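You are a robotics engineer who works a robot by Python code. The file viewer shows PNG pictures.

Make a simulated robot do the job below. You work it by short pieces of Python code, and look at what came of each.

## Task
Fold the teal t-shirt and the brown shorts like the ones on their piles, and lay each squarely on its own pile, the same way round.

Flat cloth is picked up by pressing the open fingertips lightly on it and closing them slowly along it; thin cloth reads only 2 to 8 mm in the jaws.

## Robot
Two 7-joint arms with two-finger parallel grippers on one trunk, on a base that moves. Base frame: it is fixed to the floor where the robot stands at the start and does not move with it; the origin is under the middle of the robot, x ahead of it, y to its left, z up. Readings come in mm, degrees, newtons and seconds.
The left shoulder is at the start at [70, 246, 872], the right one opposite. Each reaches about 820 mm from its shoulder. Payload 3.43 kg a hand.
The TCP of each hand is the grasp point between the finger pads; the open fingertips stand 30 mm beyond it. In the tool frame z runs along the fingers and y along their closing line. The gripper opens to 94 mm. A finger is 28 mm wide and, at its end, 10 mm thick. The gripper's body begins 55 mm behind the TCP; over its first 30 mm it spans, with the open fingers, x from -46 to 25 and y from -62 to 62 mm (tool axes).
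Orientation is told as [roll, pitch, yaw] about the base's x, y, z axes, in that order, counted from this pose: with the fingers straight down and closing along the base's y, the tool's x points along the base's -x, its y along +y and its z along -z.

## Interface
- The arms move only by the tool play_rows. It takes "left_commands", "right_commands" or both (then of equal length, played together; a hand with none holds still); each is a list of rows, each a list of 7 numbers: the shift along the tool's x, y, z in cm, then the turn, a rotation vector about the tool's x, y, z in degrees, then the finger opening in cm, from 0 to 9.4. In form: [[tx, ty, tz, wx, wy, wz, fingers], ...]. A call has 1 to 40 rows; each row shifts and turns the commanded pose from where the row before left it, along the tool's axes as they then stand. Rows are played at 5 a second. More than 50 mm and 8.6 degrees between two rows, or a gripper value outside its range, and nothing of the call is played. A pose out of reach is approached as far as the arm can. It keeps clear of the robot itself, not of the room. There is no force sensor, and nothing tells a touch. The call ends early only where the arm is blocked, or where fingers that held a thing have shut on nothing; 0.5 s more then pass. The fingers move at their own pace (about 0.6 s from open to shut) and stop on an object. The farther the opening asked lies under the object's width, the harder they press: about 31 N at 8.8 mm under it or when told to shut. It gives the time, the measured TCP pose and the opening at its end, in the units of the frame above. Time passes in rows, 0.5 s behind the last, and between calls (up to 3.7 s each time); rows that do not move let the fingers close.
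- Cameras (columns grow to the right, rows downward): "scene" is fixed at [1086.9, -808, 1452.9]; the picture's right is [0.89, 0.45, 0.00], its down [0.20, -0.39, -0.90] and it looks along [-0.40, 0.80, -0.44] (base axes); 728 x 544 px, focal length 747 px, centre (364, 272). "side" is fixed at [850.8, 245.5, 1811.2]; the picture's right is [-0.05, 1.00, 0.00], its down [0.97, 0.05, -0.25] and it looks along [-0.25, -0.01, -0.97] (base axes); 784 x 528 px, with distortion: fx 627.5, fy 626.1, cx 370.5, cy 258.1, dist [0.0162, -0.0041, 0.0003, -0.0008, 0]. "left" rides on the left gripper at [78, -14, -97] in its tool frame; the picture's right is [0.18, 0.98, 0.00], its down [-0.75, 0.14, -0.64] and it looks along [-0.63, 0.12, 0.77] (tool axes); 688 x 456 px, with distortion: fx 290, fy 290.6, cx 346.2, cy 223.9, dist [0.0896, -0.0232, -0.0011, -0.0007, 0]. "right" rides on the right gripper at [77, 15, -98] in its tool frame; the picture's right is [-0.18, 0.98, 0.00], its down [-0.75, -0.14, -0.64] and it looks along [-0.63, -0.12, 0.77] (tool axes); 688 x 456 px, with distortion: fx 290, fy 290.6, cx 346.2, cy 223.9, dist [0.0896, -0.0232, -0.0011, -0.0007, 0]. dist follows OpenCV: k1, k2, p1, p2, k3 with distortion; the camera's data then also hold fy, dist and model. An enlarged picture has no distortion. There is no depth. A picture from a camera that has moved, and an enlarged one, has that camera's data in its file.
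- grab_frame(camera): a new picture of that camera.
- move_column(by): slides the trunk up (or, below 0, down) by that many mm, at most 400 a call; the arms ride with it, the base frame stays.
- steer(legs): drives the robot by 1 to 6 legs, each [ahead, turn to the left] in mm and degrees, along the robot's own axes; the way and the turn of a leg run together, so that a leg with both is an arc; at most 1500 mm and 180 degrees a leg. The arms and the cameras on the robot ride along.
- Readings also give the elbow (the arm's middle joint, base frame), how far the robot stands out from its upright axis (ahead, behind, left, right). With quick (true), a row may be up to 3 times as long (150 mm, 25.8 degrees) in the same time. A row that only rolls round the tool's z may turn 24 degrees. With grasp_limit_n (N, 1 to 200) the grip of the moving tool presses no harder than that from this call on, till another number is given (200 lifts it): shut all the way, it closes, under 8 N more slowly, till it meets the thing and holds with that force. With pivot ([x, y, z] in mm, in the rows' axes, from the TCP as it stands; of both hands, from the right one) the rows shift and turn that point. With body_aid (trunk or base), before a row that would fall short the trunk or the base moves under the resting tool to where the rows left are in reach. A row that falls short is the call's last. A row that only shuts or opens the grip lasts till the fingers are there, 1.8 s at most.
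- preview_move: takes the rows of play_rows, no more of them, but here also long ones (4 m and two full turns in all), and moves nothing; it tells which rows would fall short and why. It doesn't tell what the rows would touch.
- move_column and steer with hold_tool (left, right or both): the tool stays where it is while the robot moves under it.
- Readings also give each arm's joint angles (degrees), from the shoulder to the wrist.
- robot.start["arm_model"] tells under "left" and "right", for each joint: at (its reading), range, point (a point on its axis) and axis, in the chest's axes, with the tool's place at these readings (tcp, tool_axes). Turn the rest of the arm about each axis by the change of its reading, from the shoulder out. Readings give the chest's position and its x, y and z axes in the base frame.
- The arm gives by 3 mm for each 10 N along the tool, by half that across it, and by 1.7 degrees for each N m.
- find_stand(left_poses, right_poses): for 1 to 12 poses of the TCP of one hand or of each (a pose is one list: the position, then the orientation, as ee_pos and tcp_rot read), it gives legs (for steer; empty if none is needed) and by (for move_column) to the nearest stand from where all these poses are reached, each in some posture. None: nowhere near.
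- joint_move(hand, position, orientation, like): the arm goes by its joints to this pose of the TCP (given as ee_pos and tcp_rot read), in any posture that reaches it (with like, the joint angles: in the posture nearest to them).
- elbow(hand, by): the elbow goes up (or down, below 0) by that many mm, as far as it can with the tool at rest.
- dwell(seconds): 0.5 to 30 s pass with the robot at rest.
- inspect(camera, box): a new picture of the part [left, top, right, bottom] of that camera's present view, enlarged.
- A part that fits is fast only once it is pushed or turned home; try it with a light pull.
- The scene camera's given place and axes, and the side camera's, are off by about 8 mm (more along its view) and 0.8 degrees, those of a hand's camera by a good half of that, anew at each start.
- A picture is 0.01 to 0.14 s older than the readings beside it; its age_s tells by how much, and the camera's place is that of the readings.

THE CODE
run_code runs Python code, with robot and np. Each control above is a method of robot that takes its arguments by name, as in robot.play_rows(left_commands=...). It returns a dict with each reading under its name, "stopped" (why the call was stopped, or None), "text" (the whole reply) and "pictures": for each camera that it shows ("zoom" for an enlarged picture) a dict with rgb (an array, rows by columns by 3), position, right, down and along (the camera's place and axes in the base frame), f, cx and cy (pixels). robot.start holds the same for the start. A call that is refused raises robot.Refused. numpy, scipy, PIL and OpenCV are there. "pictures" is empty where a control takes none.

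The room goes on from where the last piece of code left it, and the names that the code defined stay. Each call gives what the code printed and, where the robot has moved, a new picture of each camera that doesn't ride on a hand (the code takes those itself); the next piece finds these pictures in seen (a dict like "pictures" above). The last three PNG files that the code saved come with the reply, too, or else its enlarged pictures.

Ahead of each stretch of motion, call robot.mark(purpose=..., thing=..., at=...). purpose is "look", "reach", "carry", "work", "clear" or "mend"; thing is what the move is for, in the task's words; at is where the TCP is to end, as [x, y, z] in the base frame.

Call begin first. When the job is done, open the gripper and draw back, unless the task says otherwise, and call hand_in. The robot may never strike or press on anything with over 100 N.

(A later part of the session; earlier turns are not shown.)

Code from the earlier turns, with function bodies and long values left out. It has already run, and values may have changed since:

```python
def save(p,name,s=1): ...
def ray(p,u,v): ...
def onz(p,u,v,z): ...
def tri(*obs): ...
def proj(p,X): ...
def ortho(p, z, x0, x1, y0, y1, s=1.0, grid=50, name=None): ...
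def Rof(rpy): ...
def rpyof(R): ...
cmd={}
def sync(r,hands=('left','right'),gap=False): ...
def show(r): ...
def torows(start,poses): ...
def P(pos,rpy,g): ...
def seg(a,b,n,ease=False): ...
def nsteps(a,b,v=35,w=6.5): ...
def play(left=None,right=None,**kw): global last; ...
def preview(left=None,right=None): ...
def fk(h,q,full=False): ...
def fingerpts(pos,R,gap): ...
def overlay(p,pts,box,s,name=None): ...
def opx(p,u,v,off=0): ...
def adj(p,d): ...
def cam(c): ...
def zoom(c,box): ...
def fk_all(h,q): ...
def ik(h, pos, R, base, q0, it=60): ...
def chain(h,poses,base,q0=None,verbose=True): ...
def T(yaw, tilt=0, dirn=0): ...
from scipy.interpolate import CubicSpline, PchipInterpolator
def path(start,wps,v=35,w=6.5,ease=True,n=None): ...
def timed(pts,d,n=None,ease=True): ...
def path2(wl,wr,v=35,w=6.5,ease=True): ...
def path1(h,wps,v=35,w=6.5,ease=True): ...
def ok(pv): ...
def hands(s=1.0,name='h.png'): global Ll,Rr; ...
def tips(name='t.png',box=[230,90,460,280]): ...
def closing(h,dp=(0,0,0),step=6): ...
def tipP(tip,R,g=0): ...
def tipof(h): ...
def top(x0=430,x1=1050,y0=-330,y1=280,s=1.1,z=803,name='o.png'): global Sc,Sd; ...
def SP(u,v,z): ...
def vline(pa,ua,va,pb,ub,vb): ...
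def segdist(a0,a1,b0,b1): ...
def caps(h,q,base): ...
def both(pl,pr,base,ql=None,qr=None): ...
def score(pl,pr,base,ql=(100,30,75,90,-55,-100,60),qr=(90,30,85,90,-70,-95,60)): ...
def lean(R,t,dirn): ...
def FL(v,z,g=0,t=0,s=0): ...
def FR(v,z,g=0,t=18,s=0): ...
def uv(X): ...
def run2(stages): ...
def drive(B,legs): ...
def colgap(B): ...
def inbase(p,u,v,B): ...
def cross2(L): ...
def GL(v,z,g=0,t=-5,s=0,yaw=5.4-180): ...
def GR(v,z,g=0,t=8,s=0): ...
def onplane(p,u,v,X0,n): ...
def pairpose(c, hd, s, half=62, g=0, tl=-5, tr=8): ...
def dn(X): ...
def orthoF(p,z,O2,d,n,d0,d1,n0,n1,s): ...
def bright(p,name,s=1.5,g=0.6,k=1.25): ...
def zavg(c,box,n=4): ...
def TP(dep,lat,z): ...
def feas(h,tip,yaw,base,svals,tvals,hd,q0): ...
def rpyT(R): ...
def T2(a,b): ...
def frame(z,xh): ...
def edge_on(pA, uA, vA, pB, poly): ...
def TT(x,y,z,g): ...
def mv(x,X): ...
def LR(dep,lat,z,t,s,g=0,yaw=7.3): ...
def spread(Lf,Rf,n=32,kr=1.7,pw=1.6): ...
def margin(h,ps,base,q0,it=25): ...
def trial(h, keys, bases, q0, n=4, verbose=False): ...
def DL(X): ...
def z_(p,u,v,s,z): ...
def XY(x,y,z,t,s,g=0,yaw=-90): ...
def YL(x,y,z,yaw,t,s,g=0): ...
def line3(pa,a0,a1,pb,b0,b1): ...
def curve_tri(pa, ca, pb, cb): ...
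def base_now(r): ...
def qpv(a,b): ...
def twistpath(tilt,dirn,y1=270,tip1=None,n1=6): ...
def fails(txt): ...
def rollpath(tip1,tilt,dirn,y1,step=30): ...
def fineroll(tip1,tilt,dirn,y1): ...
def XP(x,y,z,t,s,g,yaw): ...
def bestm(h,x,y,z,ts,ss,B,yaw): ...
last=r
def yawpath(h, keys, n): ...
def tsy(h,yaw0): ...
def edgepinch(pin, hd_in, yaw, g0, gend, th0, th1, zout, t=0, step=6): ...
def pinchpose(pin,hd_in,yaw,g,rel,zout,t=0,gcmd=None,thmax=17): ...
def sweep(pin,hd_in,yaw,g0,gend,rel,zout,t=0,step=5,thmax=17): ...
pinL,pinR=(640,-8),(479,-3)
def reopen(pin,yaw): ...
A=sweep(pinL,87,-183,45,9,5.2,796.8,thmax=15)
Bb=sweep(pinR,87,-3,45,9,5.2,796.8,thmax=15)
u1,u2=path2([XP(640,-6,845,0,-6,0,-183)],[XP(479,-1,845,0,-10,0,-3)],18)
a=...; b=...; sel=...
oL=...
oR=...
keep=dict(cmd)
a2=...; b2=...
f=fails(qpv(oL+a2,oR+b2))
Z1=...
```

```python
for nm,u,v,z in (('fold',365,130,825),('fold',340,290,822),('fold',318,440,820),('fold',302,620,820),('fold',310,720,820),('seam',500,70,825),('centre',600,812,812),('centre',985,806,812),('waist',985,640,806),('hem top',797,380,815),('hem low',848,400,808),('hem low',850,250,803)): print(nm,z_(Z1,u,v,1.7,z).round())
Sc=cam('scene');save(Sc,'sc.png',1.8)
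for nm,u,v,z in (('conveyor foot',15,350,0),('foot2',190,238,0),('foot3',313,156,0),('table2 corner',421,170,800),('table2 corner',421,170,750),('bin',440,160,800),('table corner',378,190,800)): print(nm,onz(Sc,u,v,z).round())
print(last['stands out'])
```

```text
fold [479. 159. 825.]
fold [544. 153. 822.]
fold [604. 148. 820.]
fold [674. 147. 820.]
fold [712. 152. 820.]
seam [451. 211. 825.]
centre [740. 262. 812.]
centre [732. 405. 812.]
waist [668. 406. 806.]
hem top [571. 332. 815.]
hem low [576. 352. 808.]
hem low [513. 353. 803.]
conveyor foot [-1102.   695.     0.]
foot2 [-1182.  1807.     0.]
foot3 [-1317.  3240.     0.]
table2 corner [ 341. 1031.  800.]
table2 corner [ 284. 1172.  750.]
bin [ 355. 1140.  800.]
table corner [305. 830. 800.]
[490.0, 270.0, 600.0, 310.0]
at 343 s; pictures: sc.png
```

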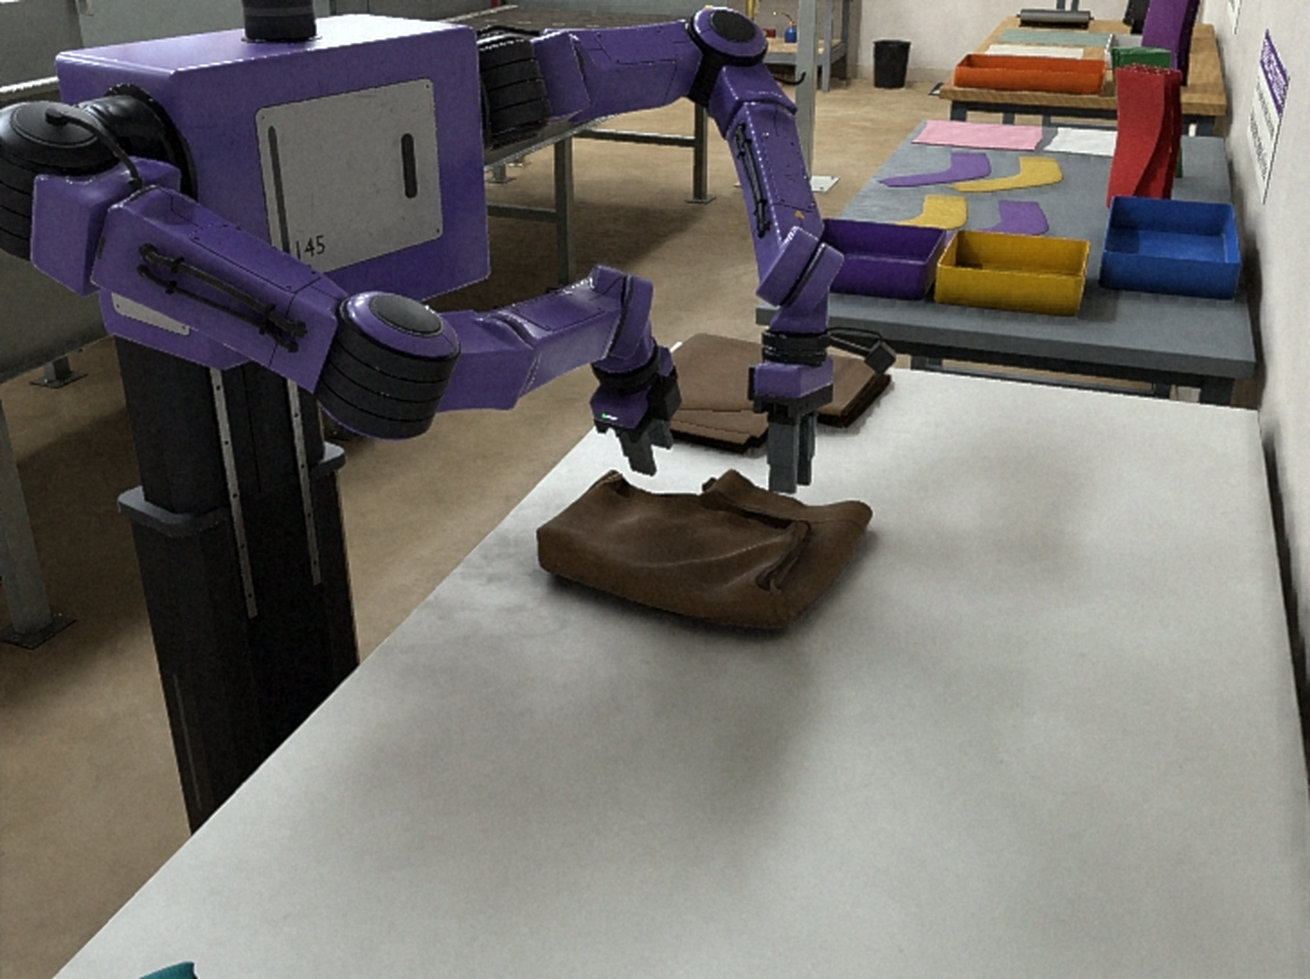

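```python
pinL,pinR=(677,186),(522,194)
tl_p=pinchpose(pinL,87,-183,48,9,798);tr_p=pinchpose(pinR,87,-3,48,9,798)
up=lambda p,dz:(p[0]+[0,0,dz],p[1],p[2])
a,b=path2([XP(662,300,878,3,4,38,-183),up(tl_p,66),up(tl_p,25),tl_p],[XP(505,302,880,-1,-20,38,-3),up(tr_p,66),up(tr_p,25),tr_p],30)
SL=sweep(pinL,87,-183,43,11,9,797.5,thmax=18);SR=sweep(pinR,87,-3,43,11,9,797.5,thmax=18)
f=fails(qpv(a+SL,b+SR));print(len(a),f)
if not f:
    robot.mark(purpose='reach',thing='brown shorts',at=b[-1][0].tolist())
    r=play(a,b)
    tips(box=[200,40,500,290]);H_=zavg('scene',[280,250,480,380],3);bright(H_,'z2.png',1.8,0.5,1.5)
```

```text
12 []
t 345.8 stopped None base [203.0, 134.9, -9.9] chest [203.6, 134.6, 1222.3]
  left [675.0, 157.2, 834.9] [-9.0, 0.1, 176.9] gap 46.8 q [96.3, 17.2, 48.4, 93.0, -67.7, -69.4, -81.1] el [607.0, 379.0, 1233.9]
  right [519.8, 165.5, 835.1] [9.0, -0.1, -3.0] gap 46.8 q [72.6, 8.5, 70.8, 103.5, -91.9, -76.7, 116.0] el [498.0, -182.0, 1126.0]
  err {'left': array([-0.5, -0.5,  2. ]), 'right': array([-0.7, -0.2,  2.2])}
at 346 s; pictures: scene, side, t.png, z2.png
```

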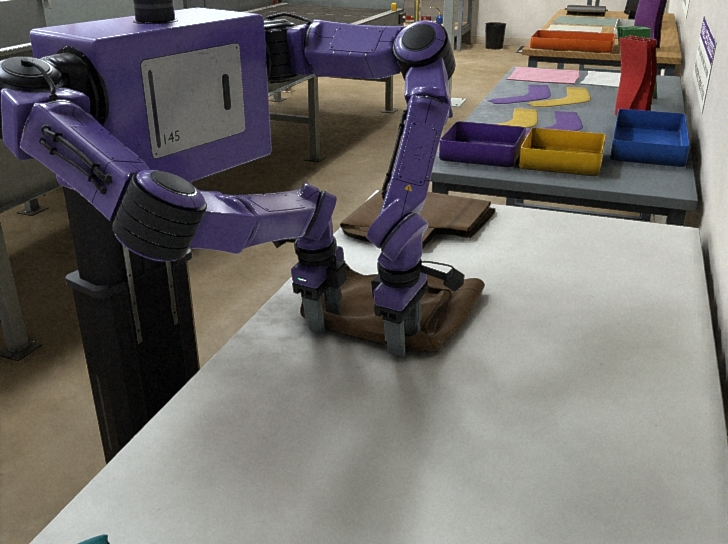

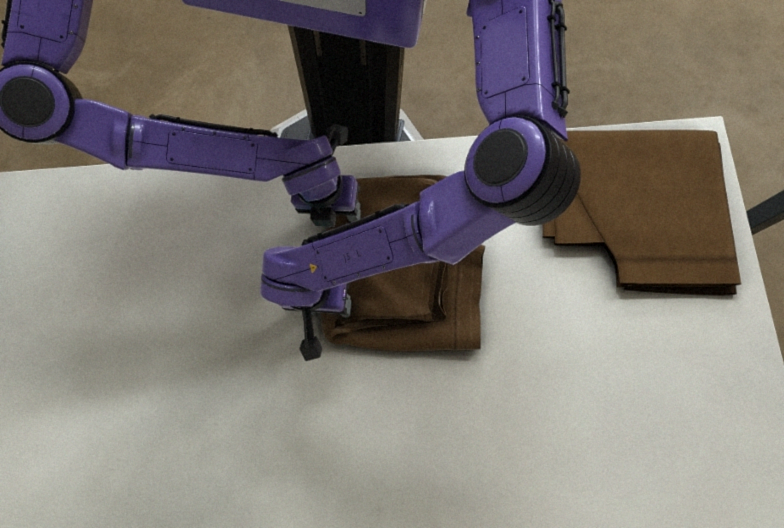

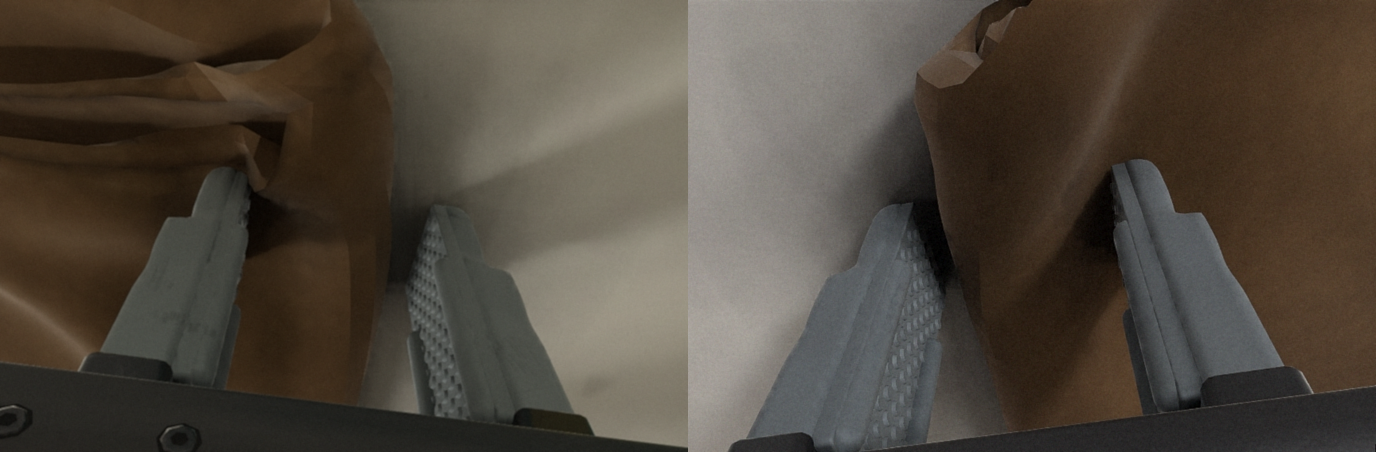

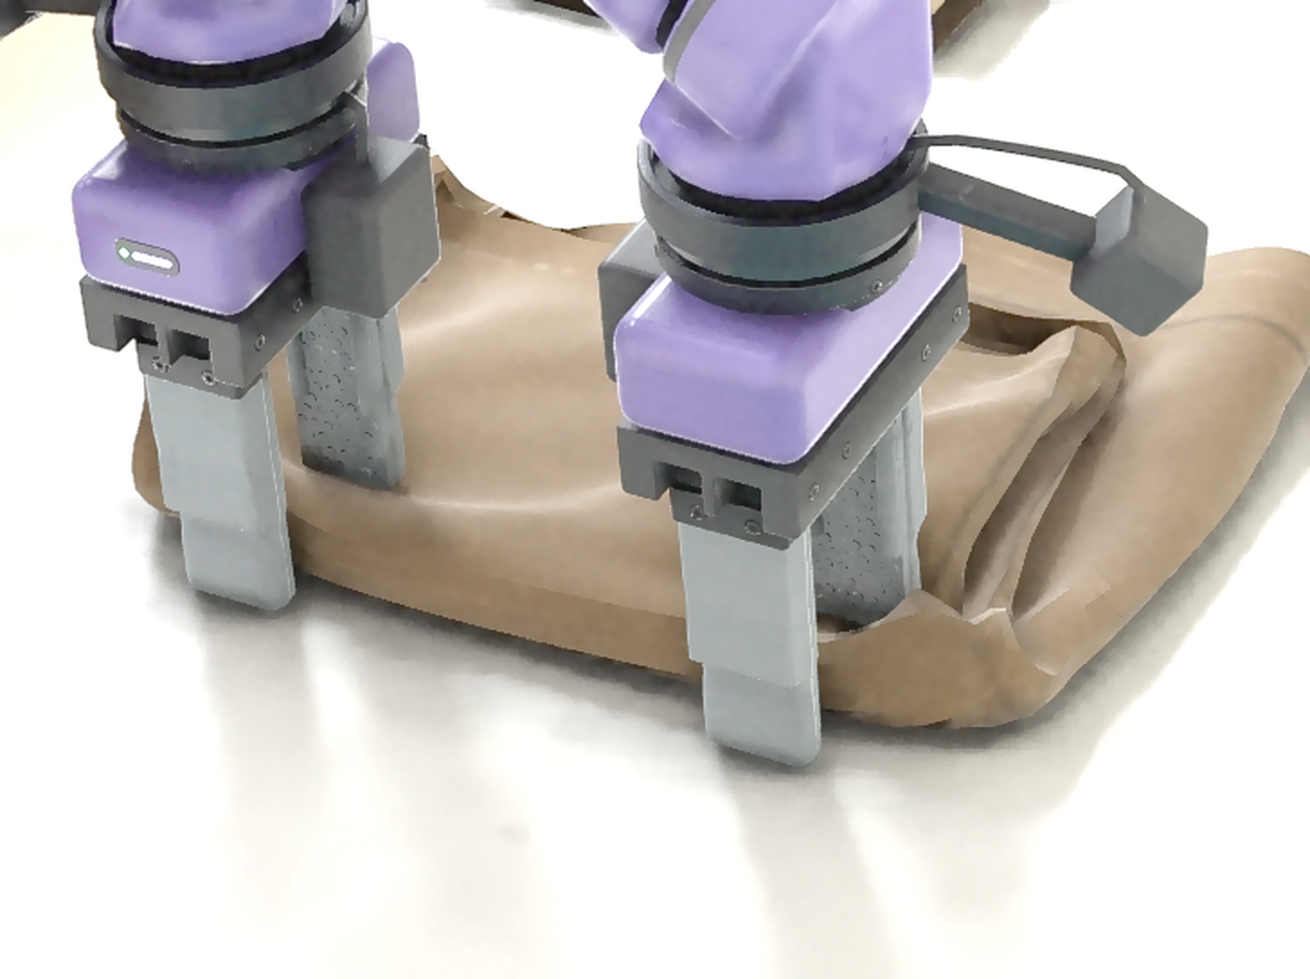

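```python
keep=dict(cmd);cmd['left'],cmd['right']=SL[-1],SR[-1]
u1,u2=path2([XP(677,192,862,0,-10,0,-183)],[XP(522,200,862,0,-12,0,-3)],20)
cmd.update(keep)
f=fails(qpv(SL+u1,SR+u2));print(f)
if not f:
    r=play(SL+u1,SR+u2)
    tips(box=[200,40,500,290]);H_=zavg('scene',[280,230,500,380],3);bright(H_,'z2.png',1.8,0.5,1.5)
```

```text
[]
t 349.2 stopped None base [203.0, 134.9, -9.9] chest [205.1, 135.4, 1221.9]
  left [676.6, 188.1, 890.6] [-9.9, -0.6, 177.0] gap 7.9 q [104.7, 24.7, 48.9, 101.8, -62.9, -74.9, -81.5] el [598.0, 418.0, 1272.1]
  right [522.4, 194.4, 891.1] [11.9, 0.6, -2.8] gap 10.1 q [77.1, 6.5, 75.9, 105.7, -85.0, -79.2, 118.0] el [508.0, -173.0, 1150.0]
  err {'left': array([-0.4,  1.3, -0.9]), 'right': array([ 0.4,  0.6, -0.2])}
at 349 s; pictures: scene, side, t.png, z2.png
```

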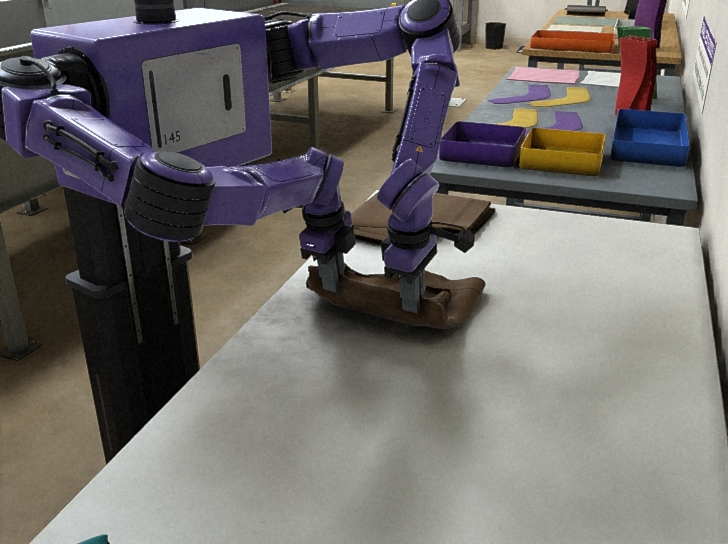

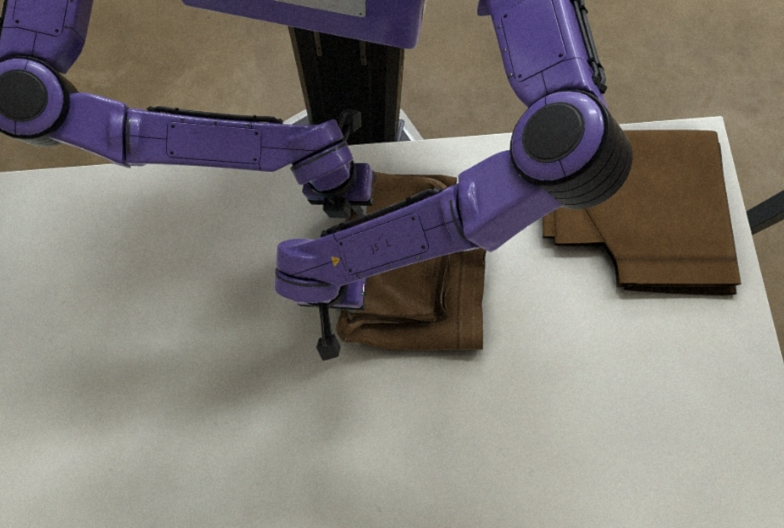

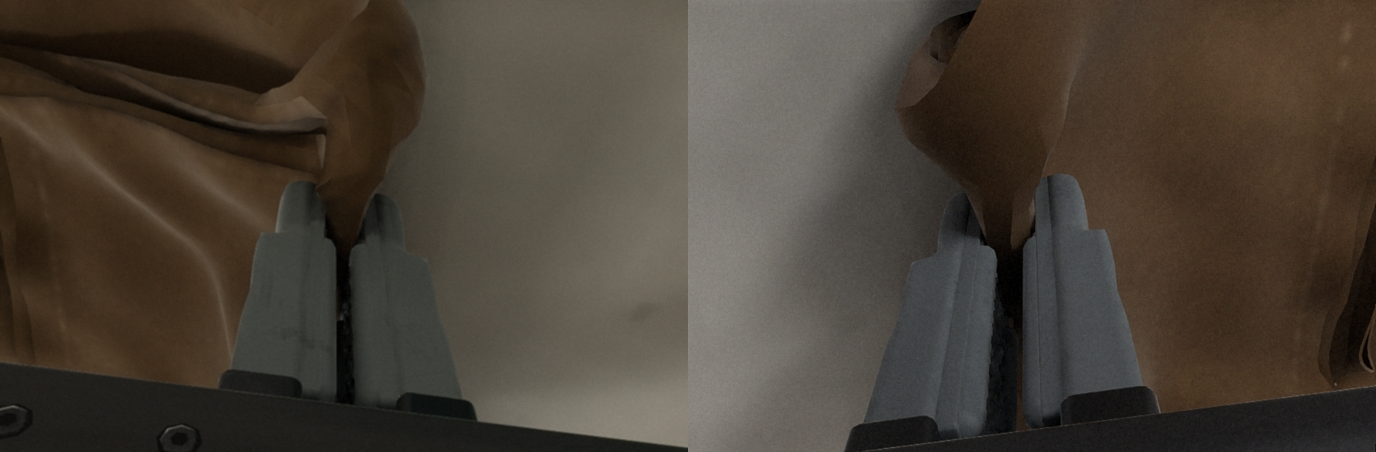

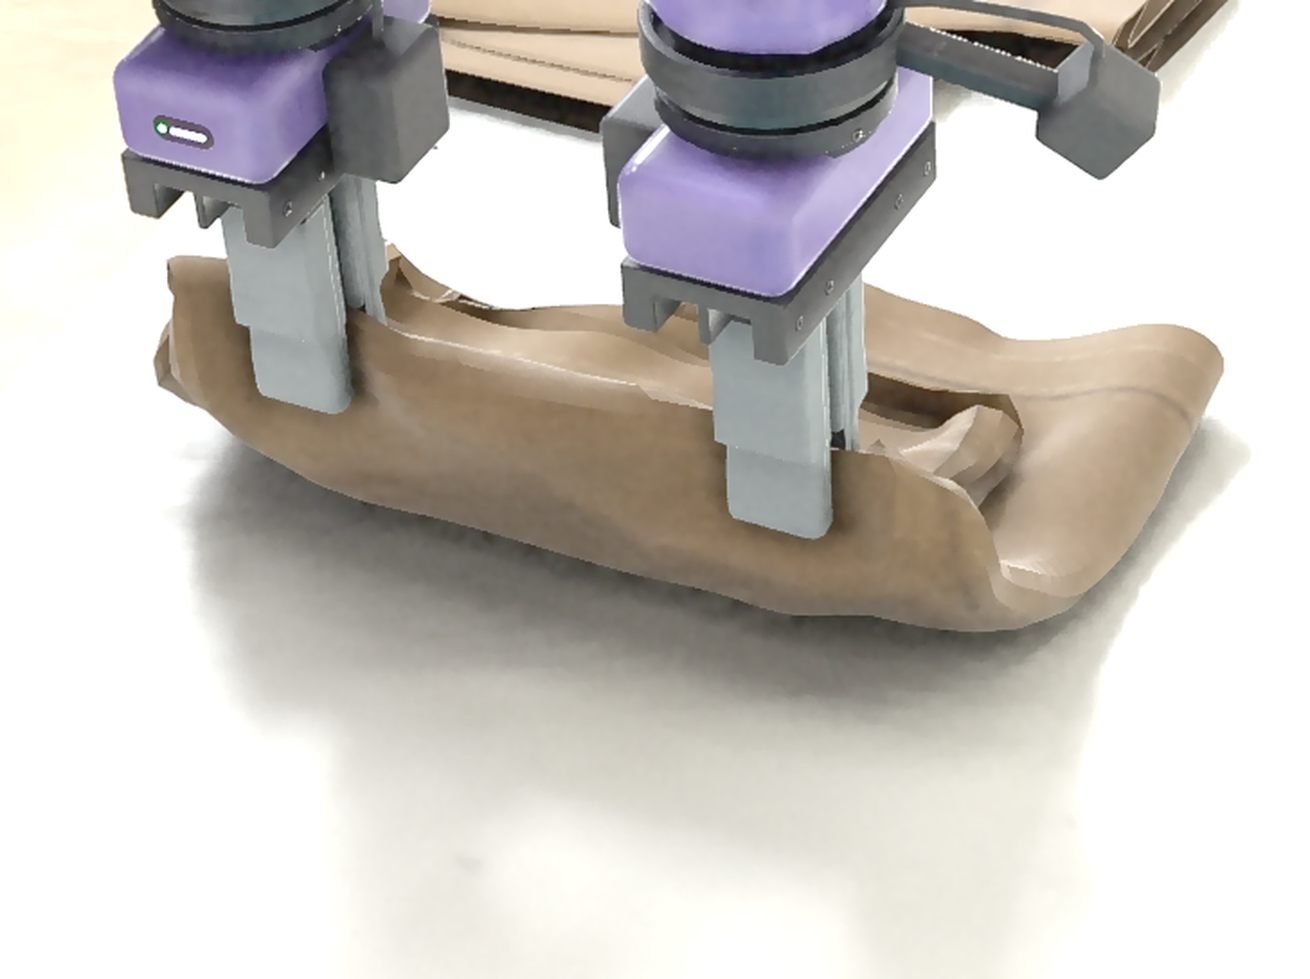

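```python
def PP(c,hd,s,g=0,half=77.6): return pairpose(c,hd,s,half,g,0,0)
K=[PP((604,228,950),-3,-8),PP((612,232,1045),0,-2),PP((650,170,1100),35,8),PP((697,48,1120),80,15)]
print(np.abs(PP((599.5,196,862),-3,-11)[0][0]-cmd['left'][0]))
a,b=path2([k[0] for k in K],[k[1] for k in K],34,7)
print(len(a),[round(np.linalg.norm((x[0]+30*x[1][:,2])-(y[0]+30*y[1][:,2]))) for x,y in zip(a,b)])
# keep the two hands at a fixed distance by interpolating the pair itself
def pairpath(keys,n):
    Kk=np.array([list(k[0])+list(k[1:]) for k in keys],float)
    d=np.r_[0,np.cumsum(np.maximum(np.linalg.norm(np.diff(Kk[:,:3],axis=0),axis=1)/34,np.hypot(np.diff(Kk[:,3]),np.diff(Kk[:,4]))/6))]
    s=np.arange(1,n+1)/n;s=0.65*s+0.35*(0.5-0.5*np.cos(np.pi*s))
    V=PchipInterpolator(d,Kk)(s*d[-1]);P_=[PP(v[:3],v[3],v[4]) for v in V]
    return [p[0] for p in P_],[p[1] for p in P_]
a,b=pairpath([((599.5,196,862),-3,-11),((604,228,950),-3,-8),((612,232,1045),0,-2),((650,170,1100),35,8),((697,48,1120),80,15)],25)
for h,x in (('left',a),('right',b)):
    R_=np.array(torows(cmd[h],x));print(np.linalg.norm(R_[:,:3],axis=1).max(),np.linalg.norm(R_[:,3:6],axis=1).max())
f=fails(qpv(a,b));print(f)
if not f:
    robot.mark(purpose='carry',thing='brown shorts',at=b[-1][0].tolist())
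    r=play(a,b)
    hands();H_=zavg('scene',[300,150,540,380],3);bright(H_,'z2.png',1.6,0.5,1.5)
```

```text
[0.3 0.6 0.1]
21 [155, 155, 155, 155, 155, 155, 155, 155, 153, 152, 152, 154, 155, 156, 156, 156, 155, 154, 154, 154, 155]
3.05573824726046 6.717347902633193
3.0433501706133366 6.71734790263318
[]
t 354.8 stopped None base [203.0, 134.9, -9.9] chest [205.1, 135.2, 1222.4]
  left [703.3, 126.5, 1148.1] [15.3, -0.1, -100.2] gap 7.6 q [145.7, 20.3, 46.7, 106.5, -36.7, -69.1, -9.6] el [502.0, 414.0, 1442.0]
  right [676.5, -26.3, 1148.9] [-14.8, -0.1, 79.8] gap 7.6 q [83.6, 30.0, 114.9, 105.9, -52.2, -137.7, 32.0] el [470.0, -285.0, 1205.0]
  err {'left': array([ 0.5,  0.7, -0.9]), 'right': array([ 0.6,  0.8, -0.1])}
at 356 s; pictures: scene, side, h.png, z2.png
```

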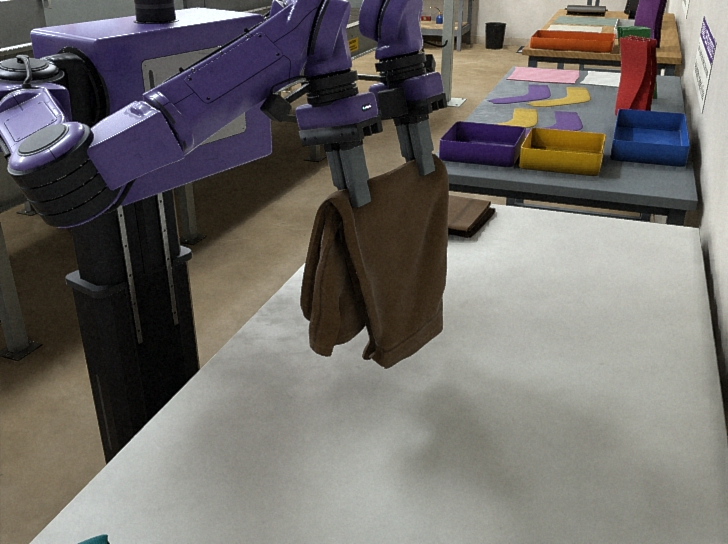

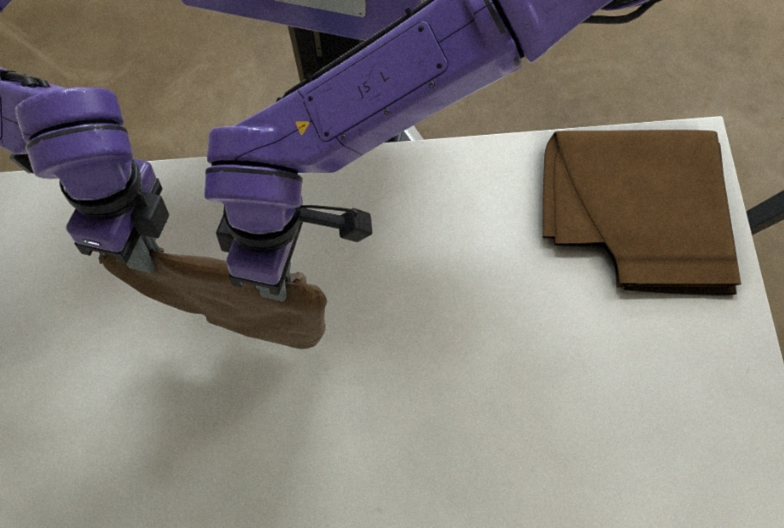

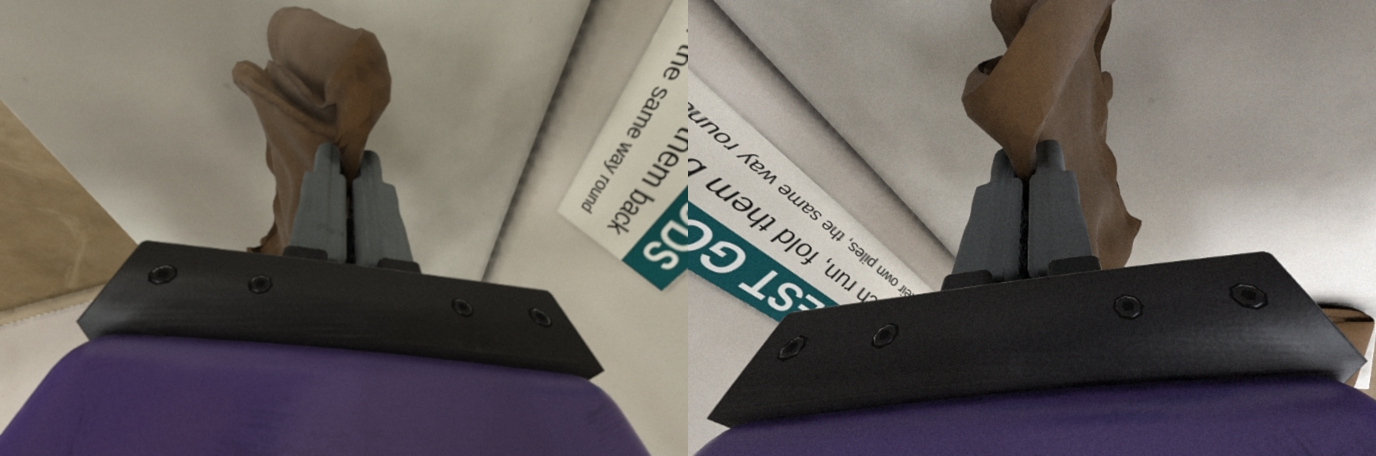

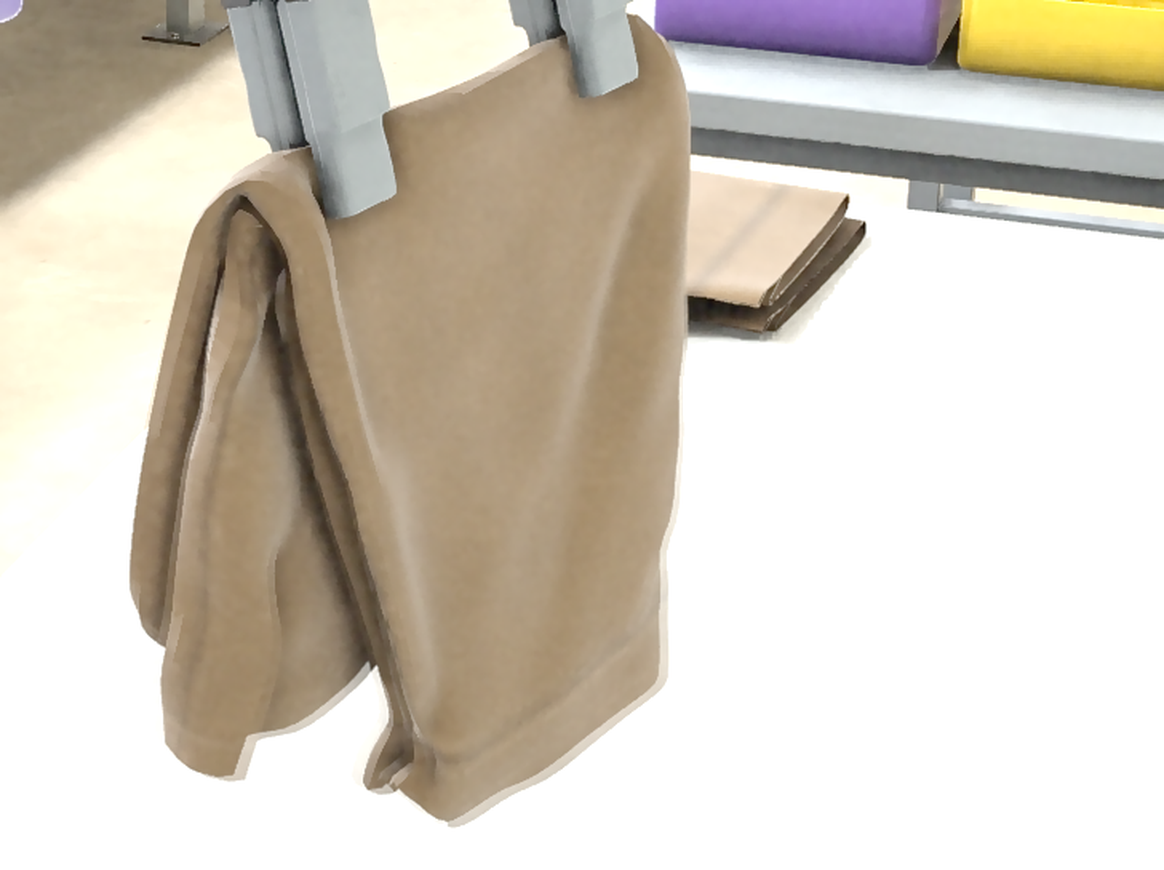

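```python
from scipy.optimize import least_squares
B4=base_now(last);qL=np.array(last['left_joint angles']);qR=np.array(last['right_joint angles'])
for bx in (20,-30,-80):
    Bp=(bx,678-(400-bx)*0.04,2.3,1222);print('base',Bp)
    K=[PP((bx+500,Bp[1]+20,1120),92.3,15),PP((605,686,1045),92.3,18),PP((500,682,945),92.3,38),PP((395,678,852),92.3,55),PP((325,675,880),92.3,55)]
    both([k[0] for k in K],[k[1] for k in K],Bp)
Bt=(-30,661,2.3)
f=lambda v:np.array(drive(B4,[[-50,v[0]],[v[1],0],[-60,v[2]]])[:3])-Bt
v=least_squares(f,[-60,-480,72]).x;legs=[[-50,round(v[0],1)],[round(v[1]),0],[-60,round(v[2],1)]];print(legs)
B=B4
for l in legs:
    for k in range(4):
        B=drive(B,[[l[0]/4,l[1]/4]]);print(np.round(B[:3]),'col',round(colgap(B)),'packet',np.round([B[0]+500*np.cos(np.radians(B[2])),B[1]+500*np.sin(np.radians(B[2]))]))
```

```text
base (20, 662.8, 2.3, 1222)
[ 509.  760. 1149.] [ 515.  605. 1149.] err 0 0 clear 45 fore fore ql [146, 20, 47, 106, -36, -70, -10] qr [84, 30, 115, 106, -52, -138, 32] elz 1441 1205
[ 593.  763. 1074.] [ 599.  608. 1074.] err 0 0 clear 45 fore fore ql [130, 14, 43, 91, -47, -61, -15] qr [68, 22, 123, 91, -81, -130, 11] elz 1390 1130
[478. 759. 969.] [485. 604. 969.] err 0 0 clear 45 fore fore ql [137, -2, 31, 126, -114, -45, 63] qr [45, 36, 112, 126, -122, -115, 21] elz 1416 1052
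[367. 755. 869.] [374. 599. 869.] err 0 0 clear 45 fore fore ql [109, -22, 28, 130, -114, -100, 115] qr [42, 39, 77, 130, -163, -115, 48] elz 1282 1037
[297. 752. 897.] [304. 596. 897.] err 0 0 clear 45 fore fore ql [106, -23, 35, 139, -99, -118, 126] qr [34, 39, 74, 139, -164, -131, 53] elz 1272 1014
base (-30, 660.8, 2.3, 1222)
[ 459.  758. 1149.] [ 465.  603. 1149.] err 0 0 clear 45 fore fore ql [146, 20, 47, 106, -36, -70, -10] qr [84, 30, 115, 106, -52, -138, 32] elz 1441 1205
[ 593.  763. 1074.] [ 599.  608. 1074.] err 0 0 clear 45 fore fore ql [123, 11, 45, 77, -43, -65, -22] qr [69, 15, 127, 77, -89, -126, -1] elz 1362 1136
[478. 759. 969.] [485. 604. 969.] err 0 0 clear 45 fore fore ql [135, -3, 28, 117, -112, -38, 53] qr [46, 33, 116, 117, -124, -110, 12] elz 1406 1051
[367. 755. 869.] [374. 599. 869.] err 0 0 clear 45 fore fore ql [109, -13, 27, 125, -123, -93, 104] qr [42, 39, 84, 125, -164, -105, 39] elz 1286 1039
[297. 752. 897.] [304. 596. 897.] err 0 0 clear 45 fore fore ql [110, -16, 33, 136, -110, -108, 114] qr [35, 40, 82, 136, -164, -120, 44] elz 1291 1024
base (-80, 658.8, 2.3, 1222)
[ 409.  756. 1149.] [ 415.  601. 1149.] err 0 0 clear 45 fore fore ql [146, 20, 47, 106, -36, -70, -10] qr [84, 30, 115, 106, -52, -138, 32] elz 1441 1205
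[ 593.  763. 1074.] [ 599.  608. 1074.] err 0 0 clear 45 fore fore ql [115, 6, 47, 58, -39, -70, -29] qr [73, 7, 129, 58, -97, -118, -14] elz 1326 1155
[478. 759. 969.] [485. 604. 969.] err 0 0 clear 45 fore fore ql [132, -7, 24, 106, -107, -29, 43] qr [48, 28, 119, 106, -125, -104, 3] elz 1394 1053
[367. 755. 869.] [374. 599. 869.] err 0 0 clear 45 fore fore ql [109, -9, 26, 118, -129, -83, 95] qr [41, 38, 92, 118, -164, -96, 30] elz 1290 1037
[297. 752. 897.] [304. 596. 897.] err 0 0 clear 45 fore fore ql [112, -10, 31, 131, -119, -98, 104] qr [35, 41, 91, 131, -164, -110, 35] elz 1304 1026
[[-50, np.float64(-61.8)], [-488, 0], [-60, np.float64(74.0)]]
[193. 139. -25.] col 180 packet [645. -75.]
[183. 146. -41.] col 156 packet [ 561. -181.]
[175. 155. -56.] col 134 packet [ 452. -261.]
[169. 166. -72.] col 113 packet [ 326. -308.]
[131. 282. -72.] col 137 packet [ 288. -193.]
[ 92. 398. -72.] col 160 packet [249. -77.]
[ 54. 514. -72.] col 184 packet [211.  39.]
[ 16. 630. -72.] col 207 packet [173. 155.]
[  9. 643. -53.] col 242 packet [308. 243.]
[ -2. 653. -35.] col 289 packet [409. 369.]
[-15. 660. -16.] col 343 packet [465. 520.]
[-30. 661.   2.] col 398 packet [469. 682.]
at 356 s; pictures: none, as the robot has not moved
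```

```python
robot.mark(purpose='carry',thing='brown shorts',at=[470,681,1148])
r=robot.steer(legs=[[-50,-61.8],[-488,0],[-60,74.0]])
last=r;sync(r);show(r)
print(r['text'][:1200])
```

```text
t 365.8 stopped None base [-34.2, 667.0, 2.2] chest [-33.9, 666.4, 1222.4]
  left [455.4, 761.1, 1147.8] [15.0, -0.2, -88.2] gap 7.2 q [145.6, 20.2, 46.7, 106.3, -36.3, -69.1, -9.9] el [199.0, 1000.0, 1441.0]
  right [460.9, 606.6, 1148.5] [-14.8, 0.0, 91.7] gap 7.2 q [83.8, 30.0, 114.6, 105.8, -52.3, -137.4, 32.0] el [312.0, 310.0, 1206.0]
t: 365.8
left_ee_pos: [455.4, 761.1, 1147.8]
left_tcp_rot: [15.0, -0.2, -88.2]
left_finger_gap: 7.2
left_joint angles: [145.6, 20.2, 46.7, 106.3, -36.3, -69.1, -9.9]
left_elbow: [199.0, 1000.0, 1441.0]
right_ee_pos: [460.9, 606.6, 1148.5]
right_tcp_rot: [-14.8, 0.0, 91.7]
right_finger_gap: 7.2
right_joint angles: [83.8, 30.0, 114.6, 105.8, -52.3, -137.4, 32.0]
right_elbow: [312.0, 310.0, 1206.0]
trunk travel left (down, up): [-802.0, 38.0]
robot x, y, heading: [-34.2, 667.0, 2.2]
stands out: [530.0, 270.0, 400.0, 440.0]
chest position: [-33.9, 666.4, 1222.4]
chest axes: [[0.9994, 0.034, -0.0003], [-0.034, 0.9994, -0.0002], [0.0003, 0.0002, 1.0]]
at 366 s; pictures: scene, side
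```

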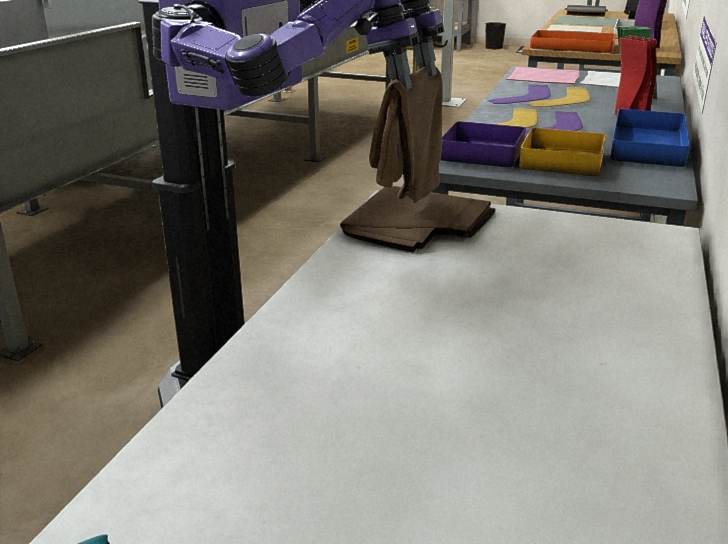

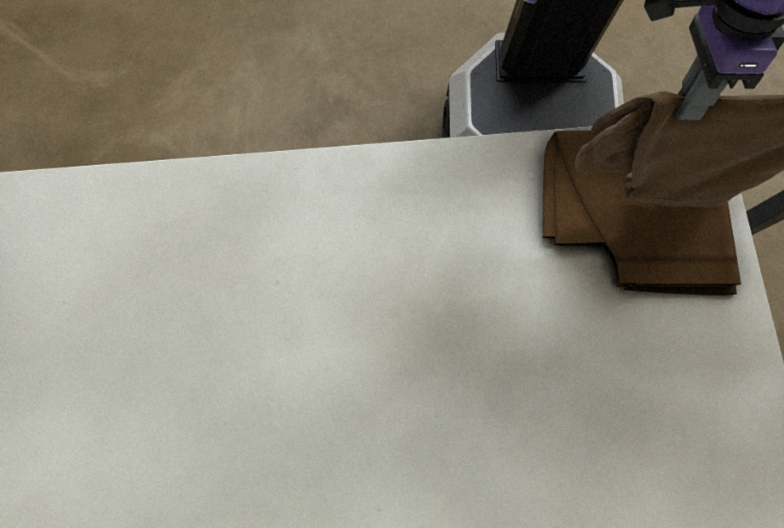

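```python
a1=zavg('scene',[320,50,520,260],4); bright(a1,'a.png',s=1.3)
a2=zavg('side',[520,70,784,310],4); bright(a2,'b.png',s=1.3)
hands()
print(a1['rgb'].shape,a2['rgb'].shape)
```

```text
(544, 728, 3) (527, 784, 3)
at 367 s; pictures: a.png, b.png, h.png
```

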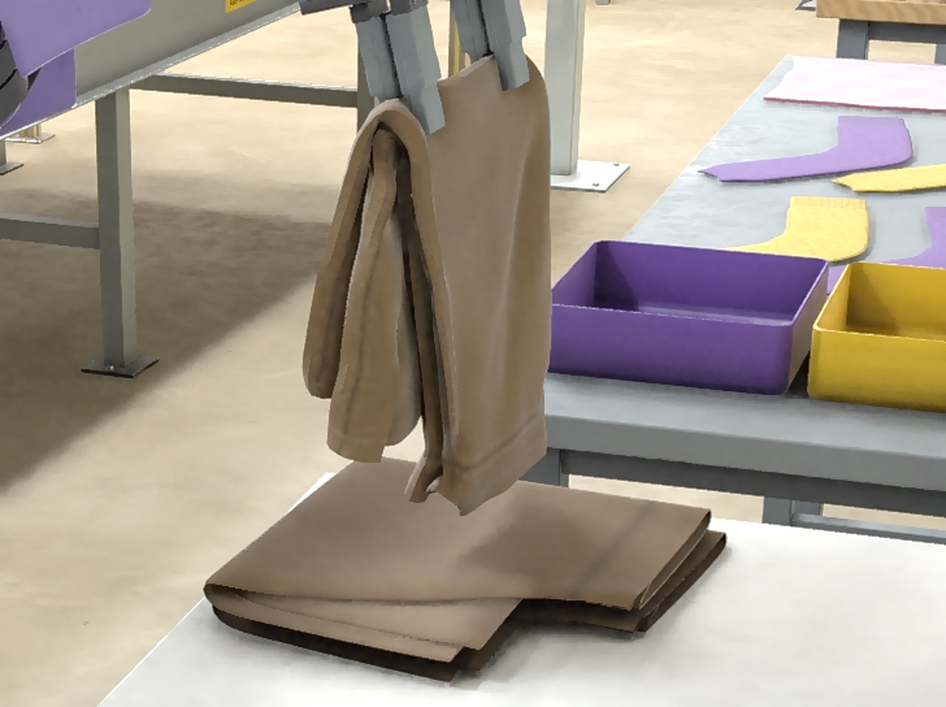

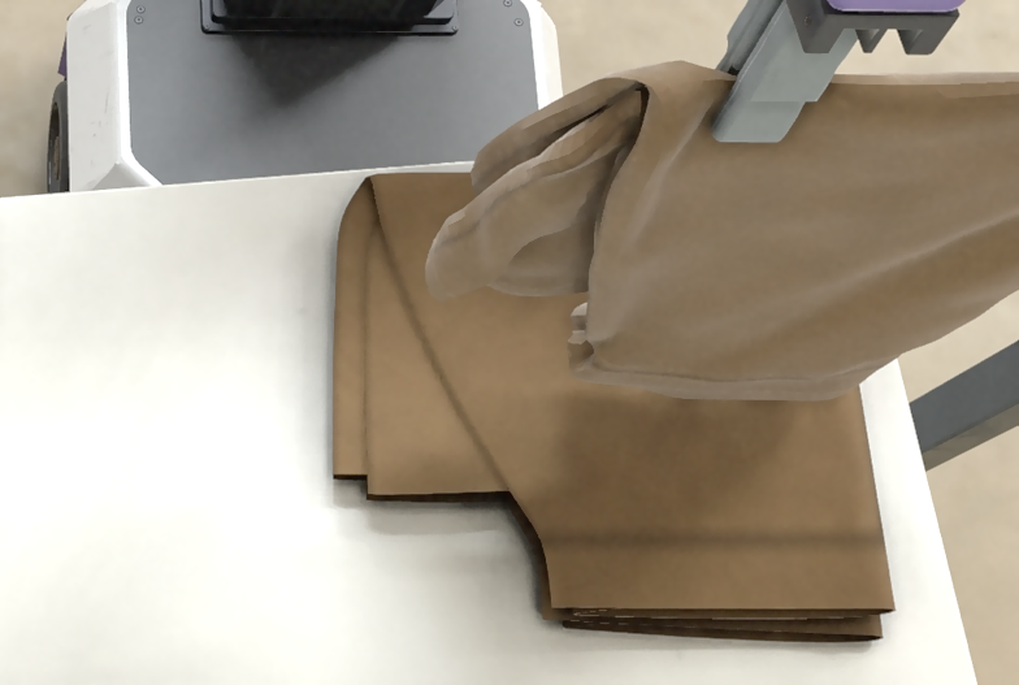

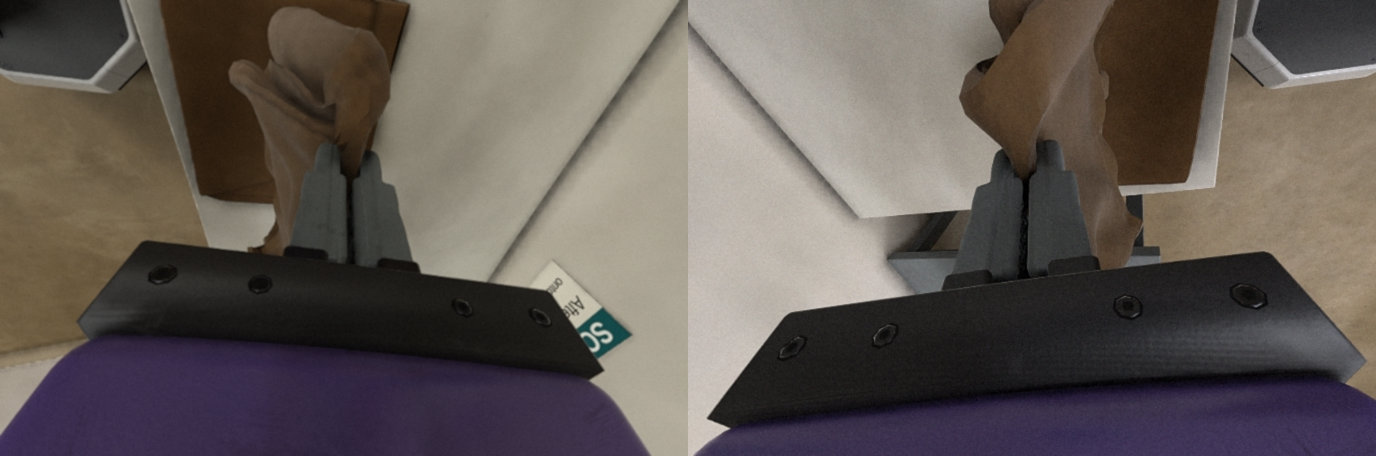

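```python
import inspect as _i
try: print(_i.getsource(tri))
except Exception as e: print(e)
S=1.3
def T(pa,pb): return tri((a1,pa[0]/S,pa[1]/S),(a2,pb[0]/S,pb[1]/S))
for nm,pa,pb in [('waistR',(462,514),(588,378)),('waistL',(546,450),(860,388)),('pile waistR',(634,610),(552,609)),('pile waistL',(711,510),(895,610)),('pile hem',(456,660),(334,477)),('pile foldR',(208,588),(372,177)),('tipR',(436,131),(750,142)),('hem in',(330,452),(432,280))]:
    try: print(nm,T(pa,pb))
    except Exception as e: print(nm,e)
print(cmd)
print(tipof(cmd['left']) if isinstance(cmd,dict) else '')
```

```text
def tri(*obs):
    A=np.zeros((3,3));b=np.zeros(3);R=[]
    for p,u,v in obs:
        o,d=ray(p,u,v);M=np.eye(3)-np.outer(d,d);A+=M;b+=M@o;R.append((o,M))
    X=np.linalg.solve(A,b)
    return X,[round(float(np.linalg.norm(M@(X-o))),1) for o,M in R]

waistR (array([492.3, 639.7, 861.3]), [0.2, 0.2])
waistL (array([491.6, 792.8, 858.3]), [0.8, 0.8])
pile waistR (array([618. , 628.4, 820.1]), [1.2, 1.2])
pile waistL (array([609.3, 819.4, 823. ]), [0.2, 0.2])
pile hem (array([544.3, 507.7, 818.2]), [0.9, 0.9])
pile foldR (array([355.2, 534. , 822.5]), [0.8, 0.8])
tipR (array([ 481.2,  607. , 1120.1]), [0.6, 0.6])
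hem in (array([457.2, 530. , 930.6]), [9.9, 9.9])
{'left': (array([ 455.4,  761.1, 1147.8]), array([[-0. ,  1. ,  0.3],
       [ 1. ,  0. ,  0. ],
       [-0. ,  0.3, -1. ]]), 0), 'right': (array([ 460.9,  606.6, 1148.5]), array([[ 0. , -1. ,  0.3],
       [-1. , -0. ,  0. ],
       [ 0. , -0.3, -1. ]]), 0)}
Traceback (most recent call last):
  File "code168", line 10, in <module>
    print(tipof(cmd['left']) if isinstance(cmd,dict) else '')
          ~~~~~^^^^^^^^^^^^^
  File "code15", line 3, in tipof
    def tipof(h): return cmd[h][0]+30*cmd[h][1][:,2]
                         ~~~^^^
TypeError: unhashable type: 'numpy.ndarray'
at 367 s; pictures: none, as the robot has not moved
```

```python
b1=zavg('scene',[355,70,455,205],4); bright(b1,'a.png',s=1.6)
b2=zavg('side',[560,80,720,215],4); bright(b2,'b.png',s=1.4)
for nm,pa,pb in [('outer hem',(316,397),(472,187)),('outer hem2',(305,380),(472,175)),('inner',(330,448),(428,262)),('inner2',(345,458),(440,295)),('inner3',(380,461),(450,297))]:
    print(nm,T(pa,pb))
```

```text
outer hem (array([428.9, 544.8, 961.5]), [0.7, 0.7])
outer hem2 (array([425.4, 540.9, 972.4]), [1.4, 1.4])
inner (array([453.4, 528. , 934.7]), [5.4, 5.4])
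inner2 (array([464.4, 535.4, 926.3]), [9.3, 9.3])
inner3 (array([475.3, 542.5, 926.9]), [0.2, 0.2])
at 367 s; pictures: a.png, b.png
```

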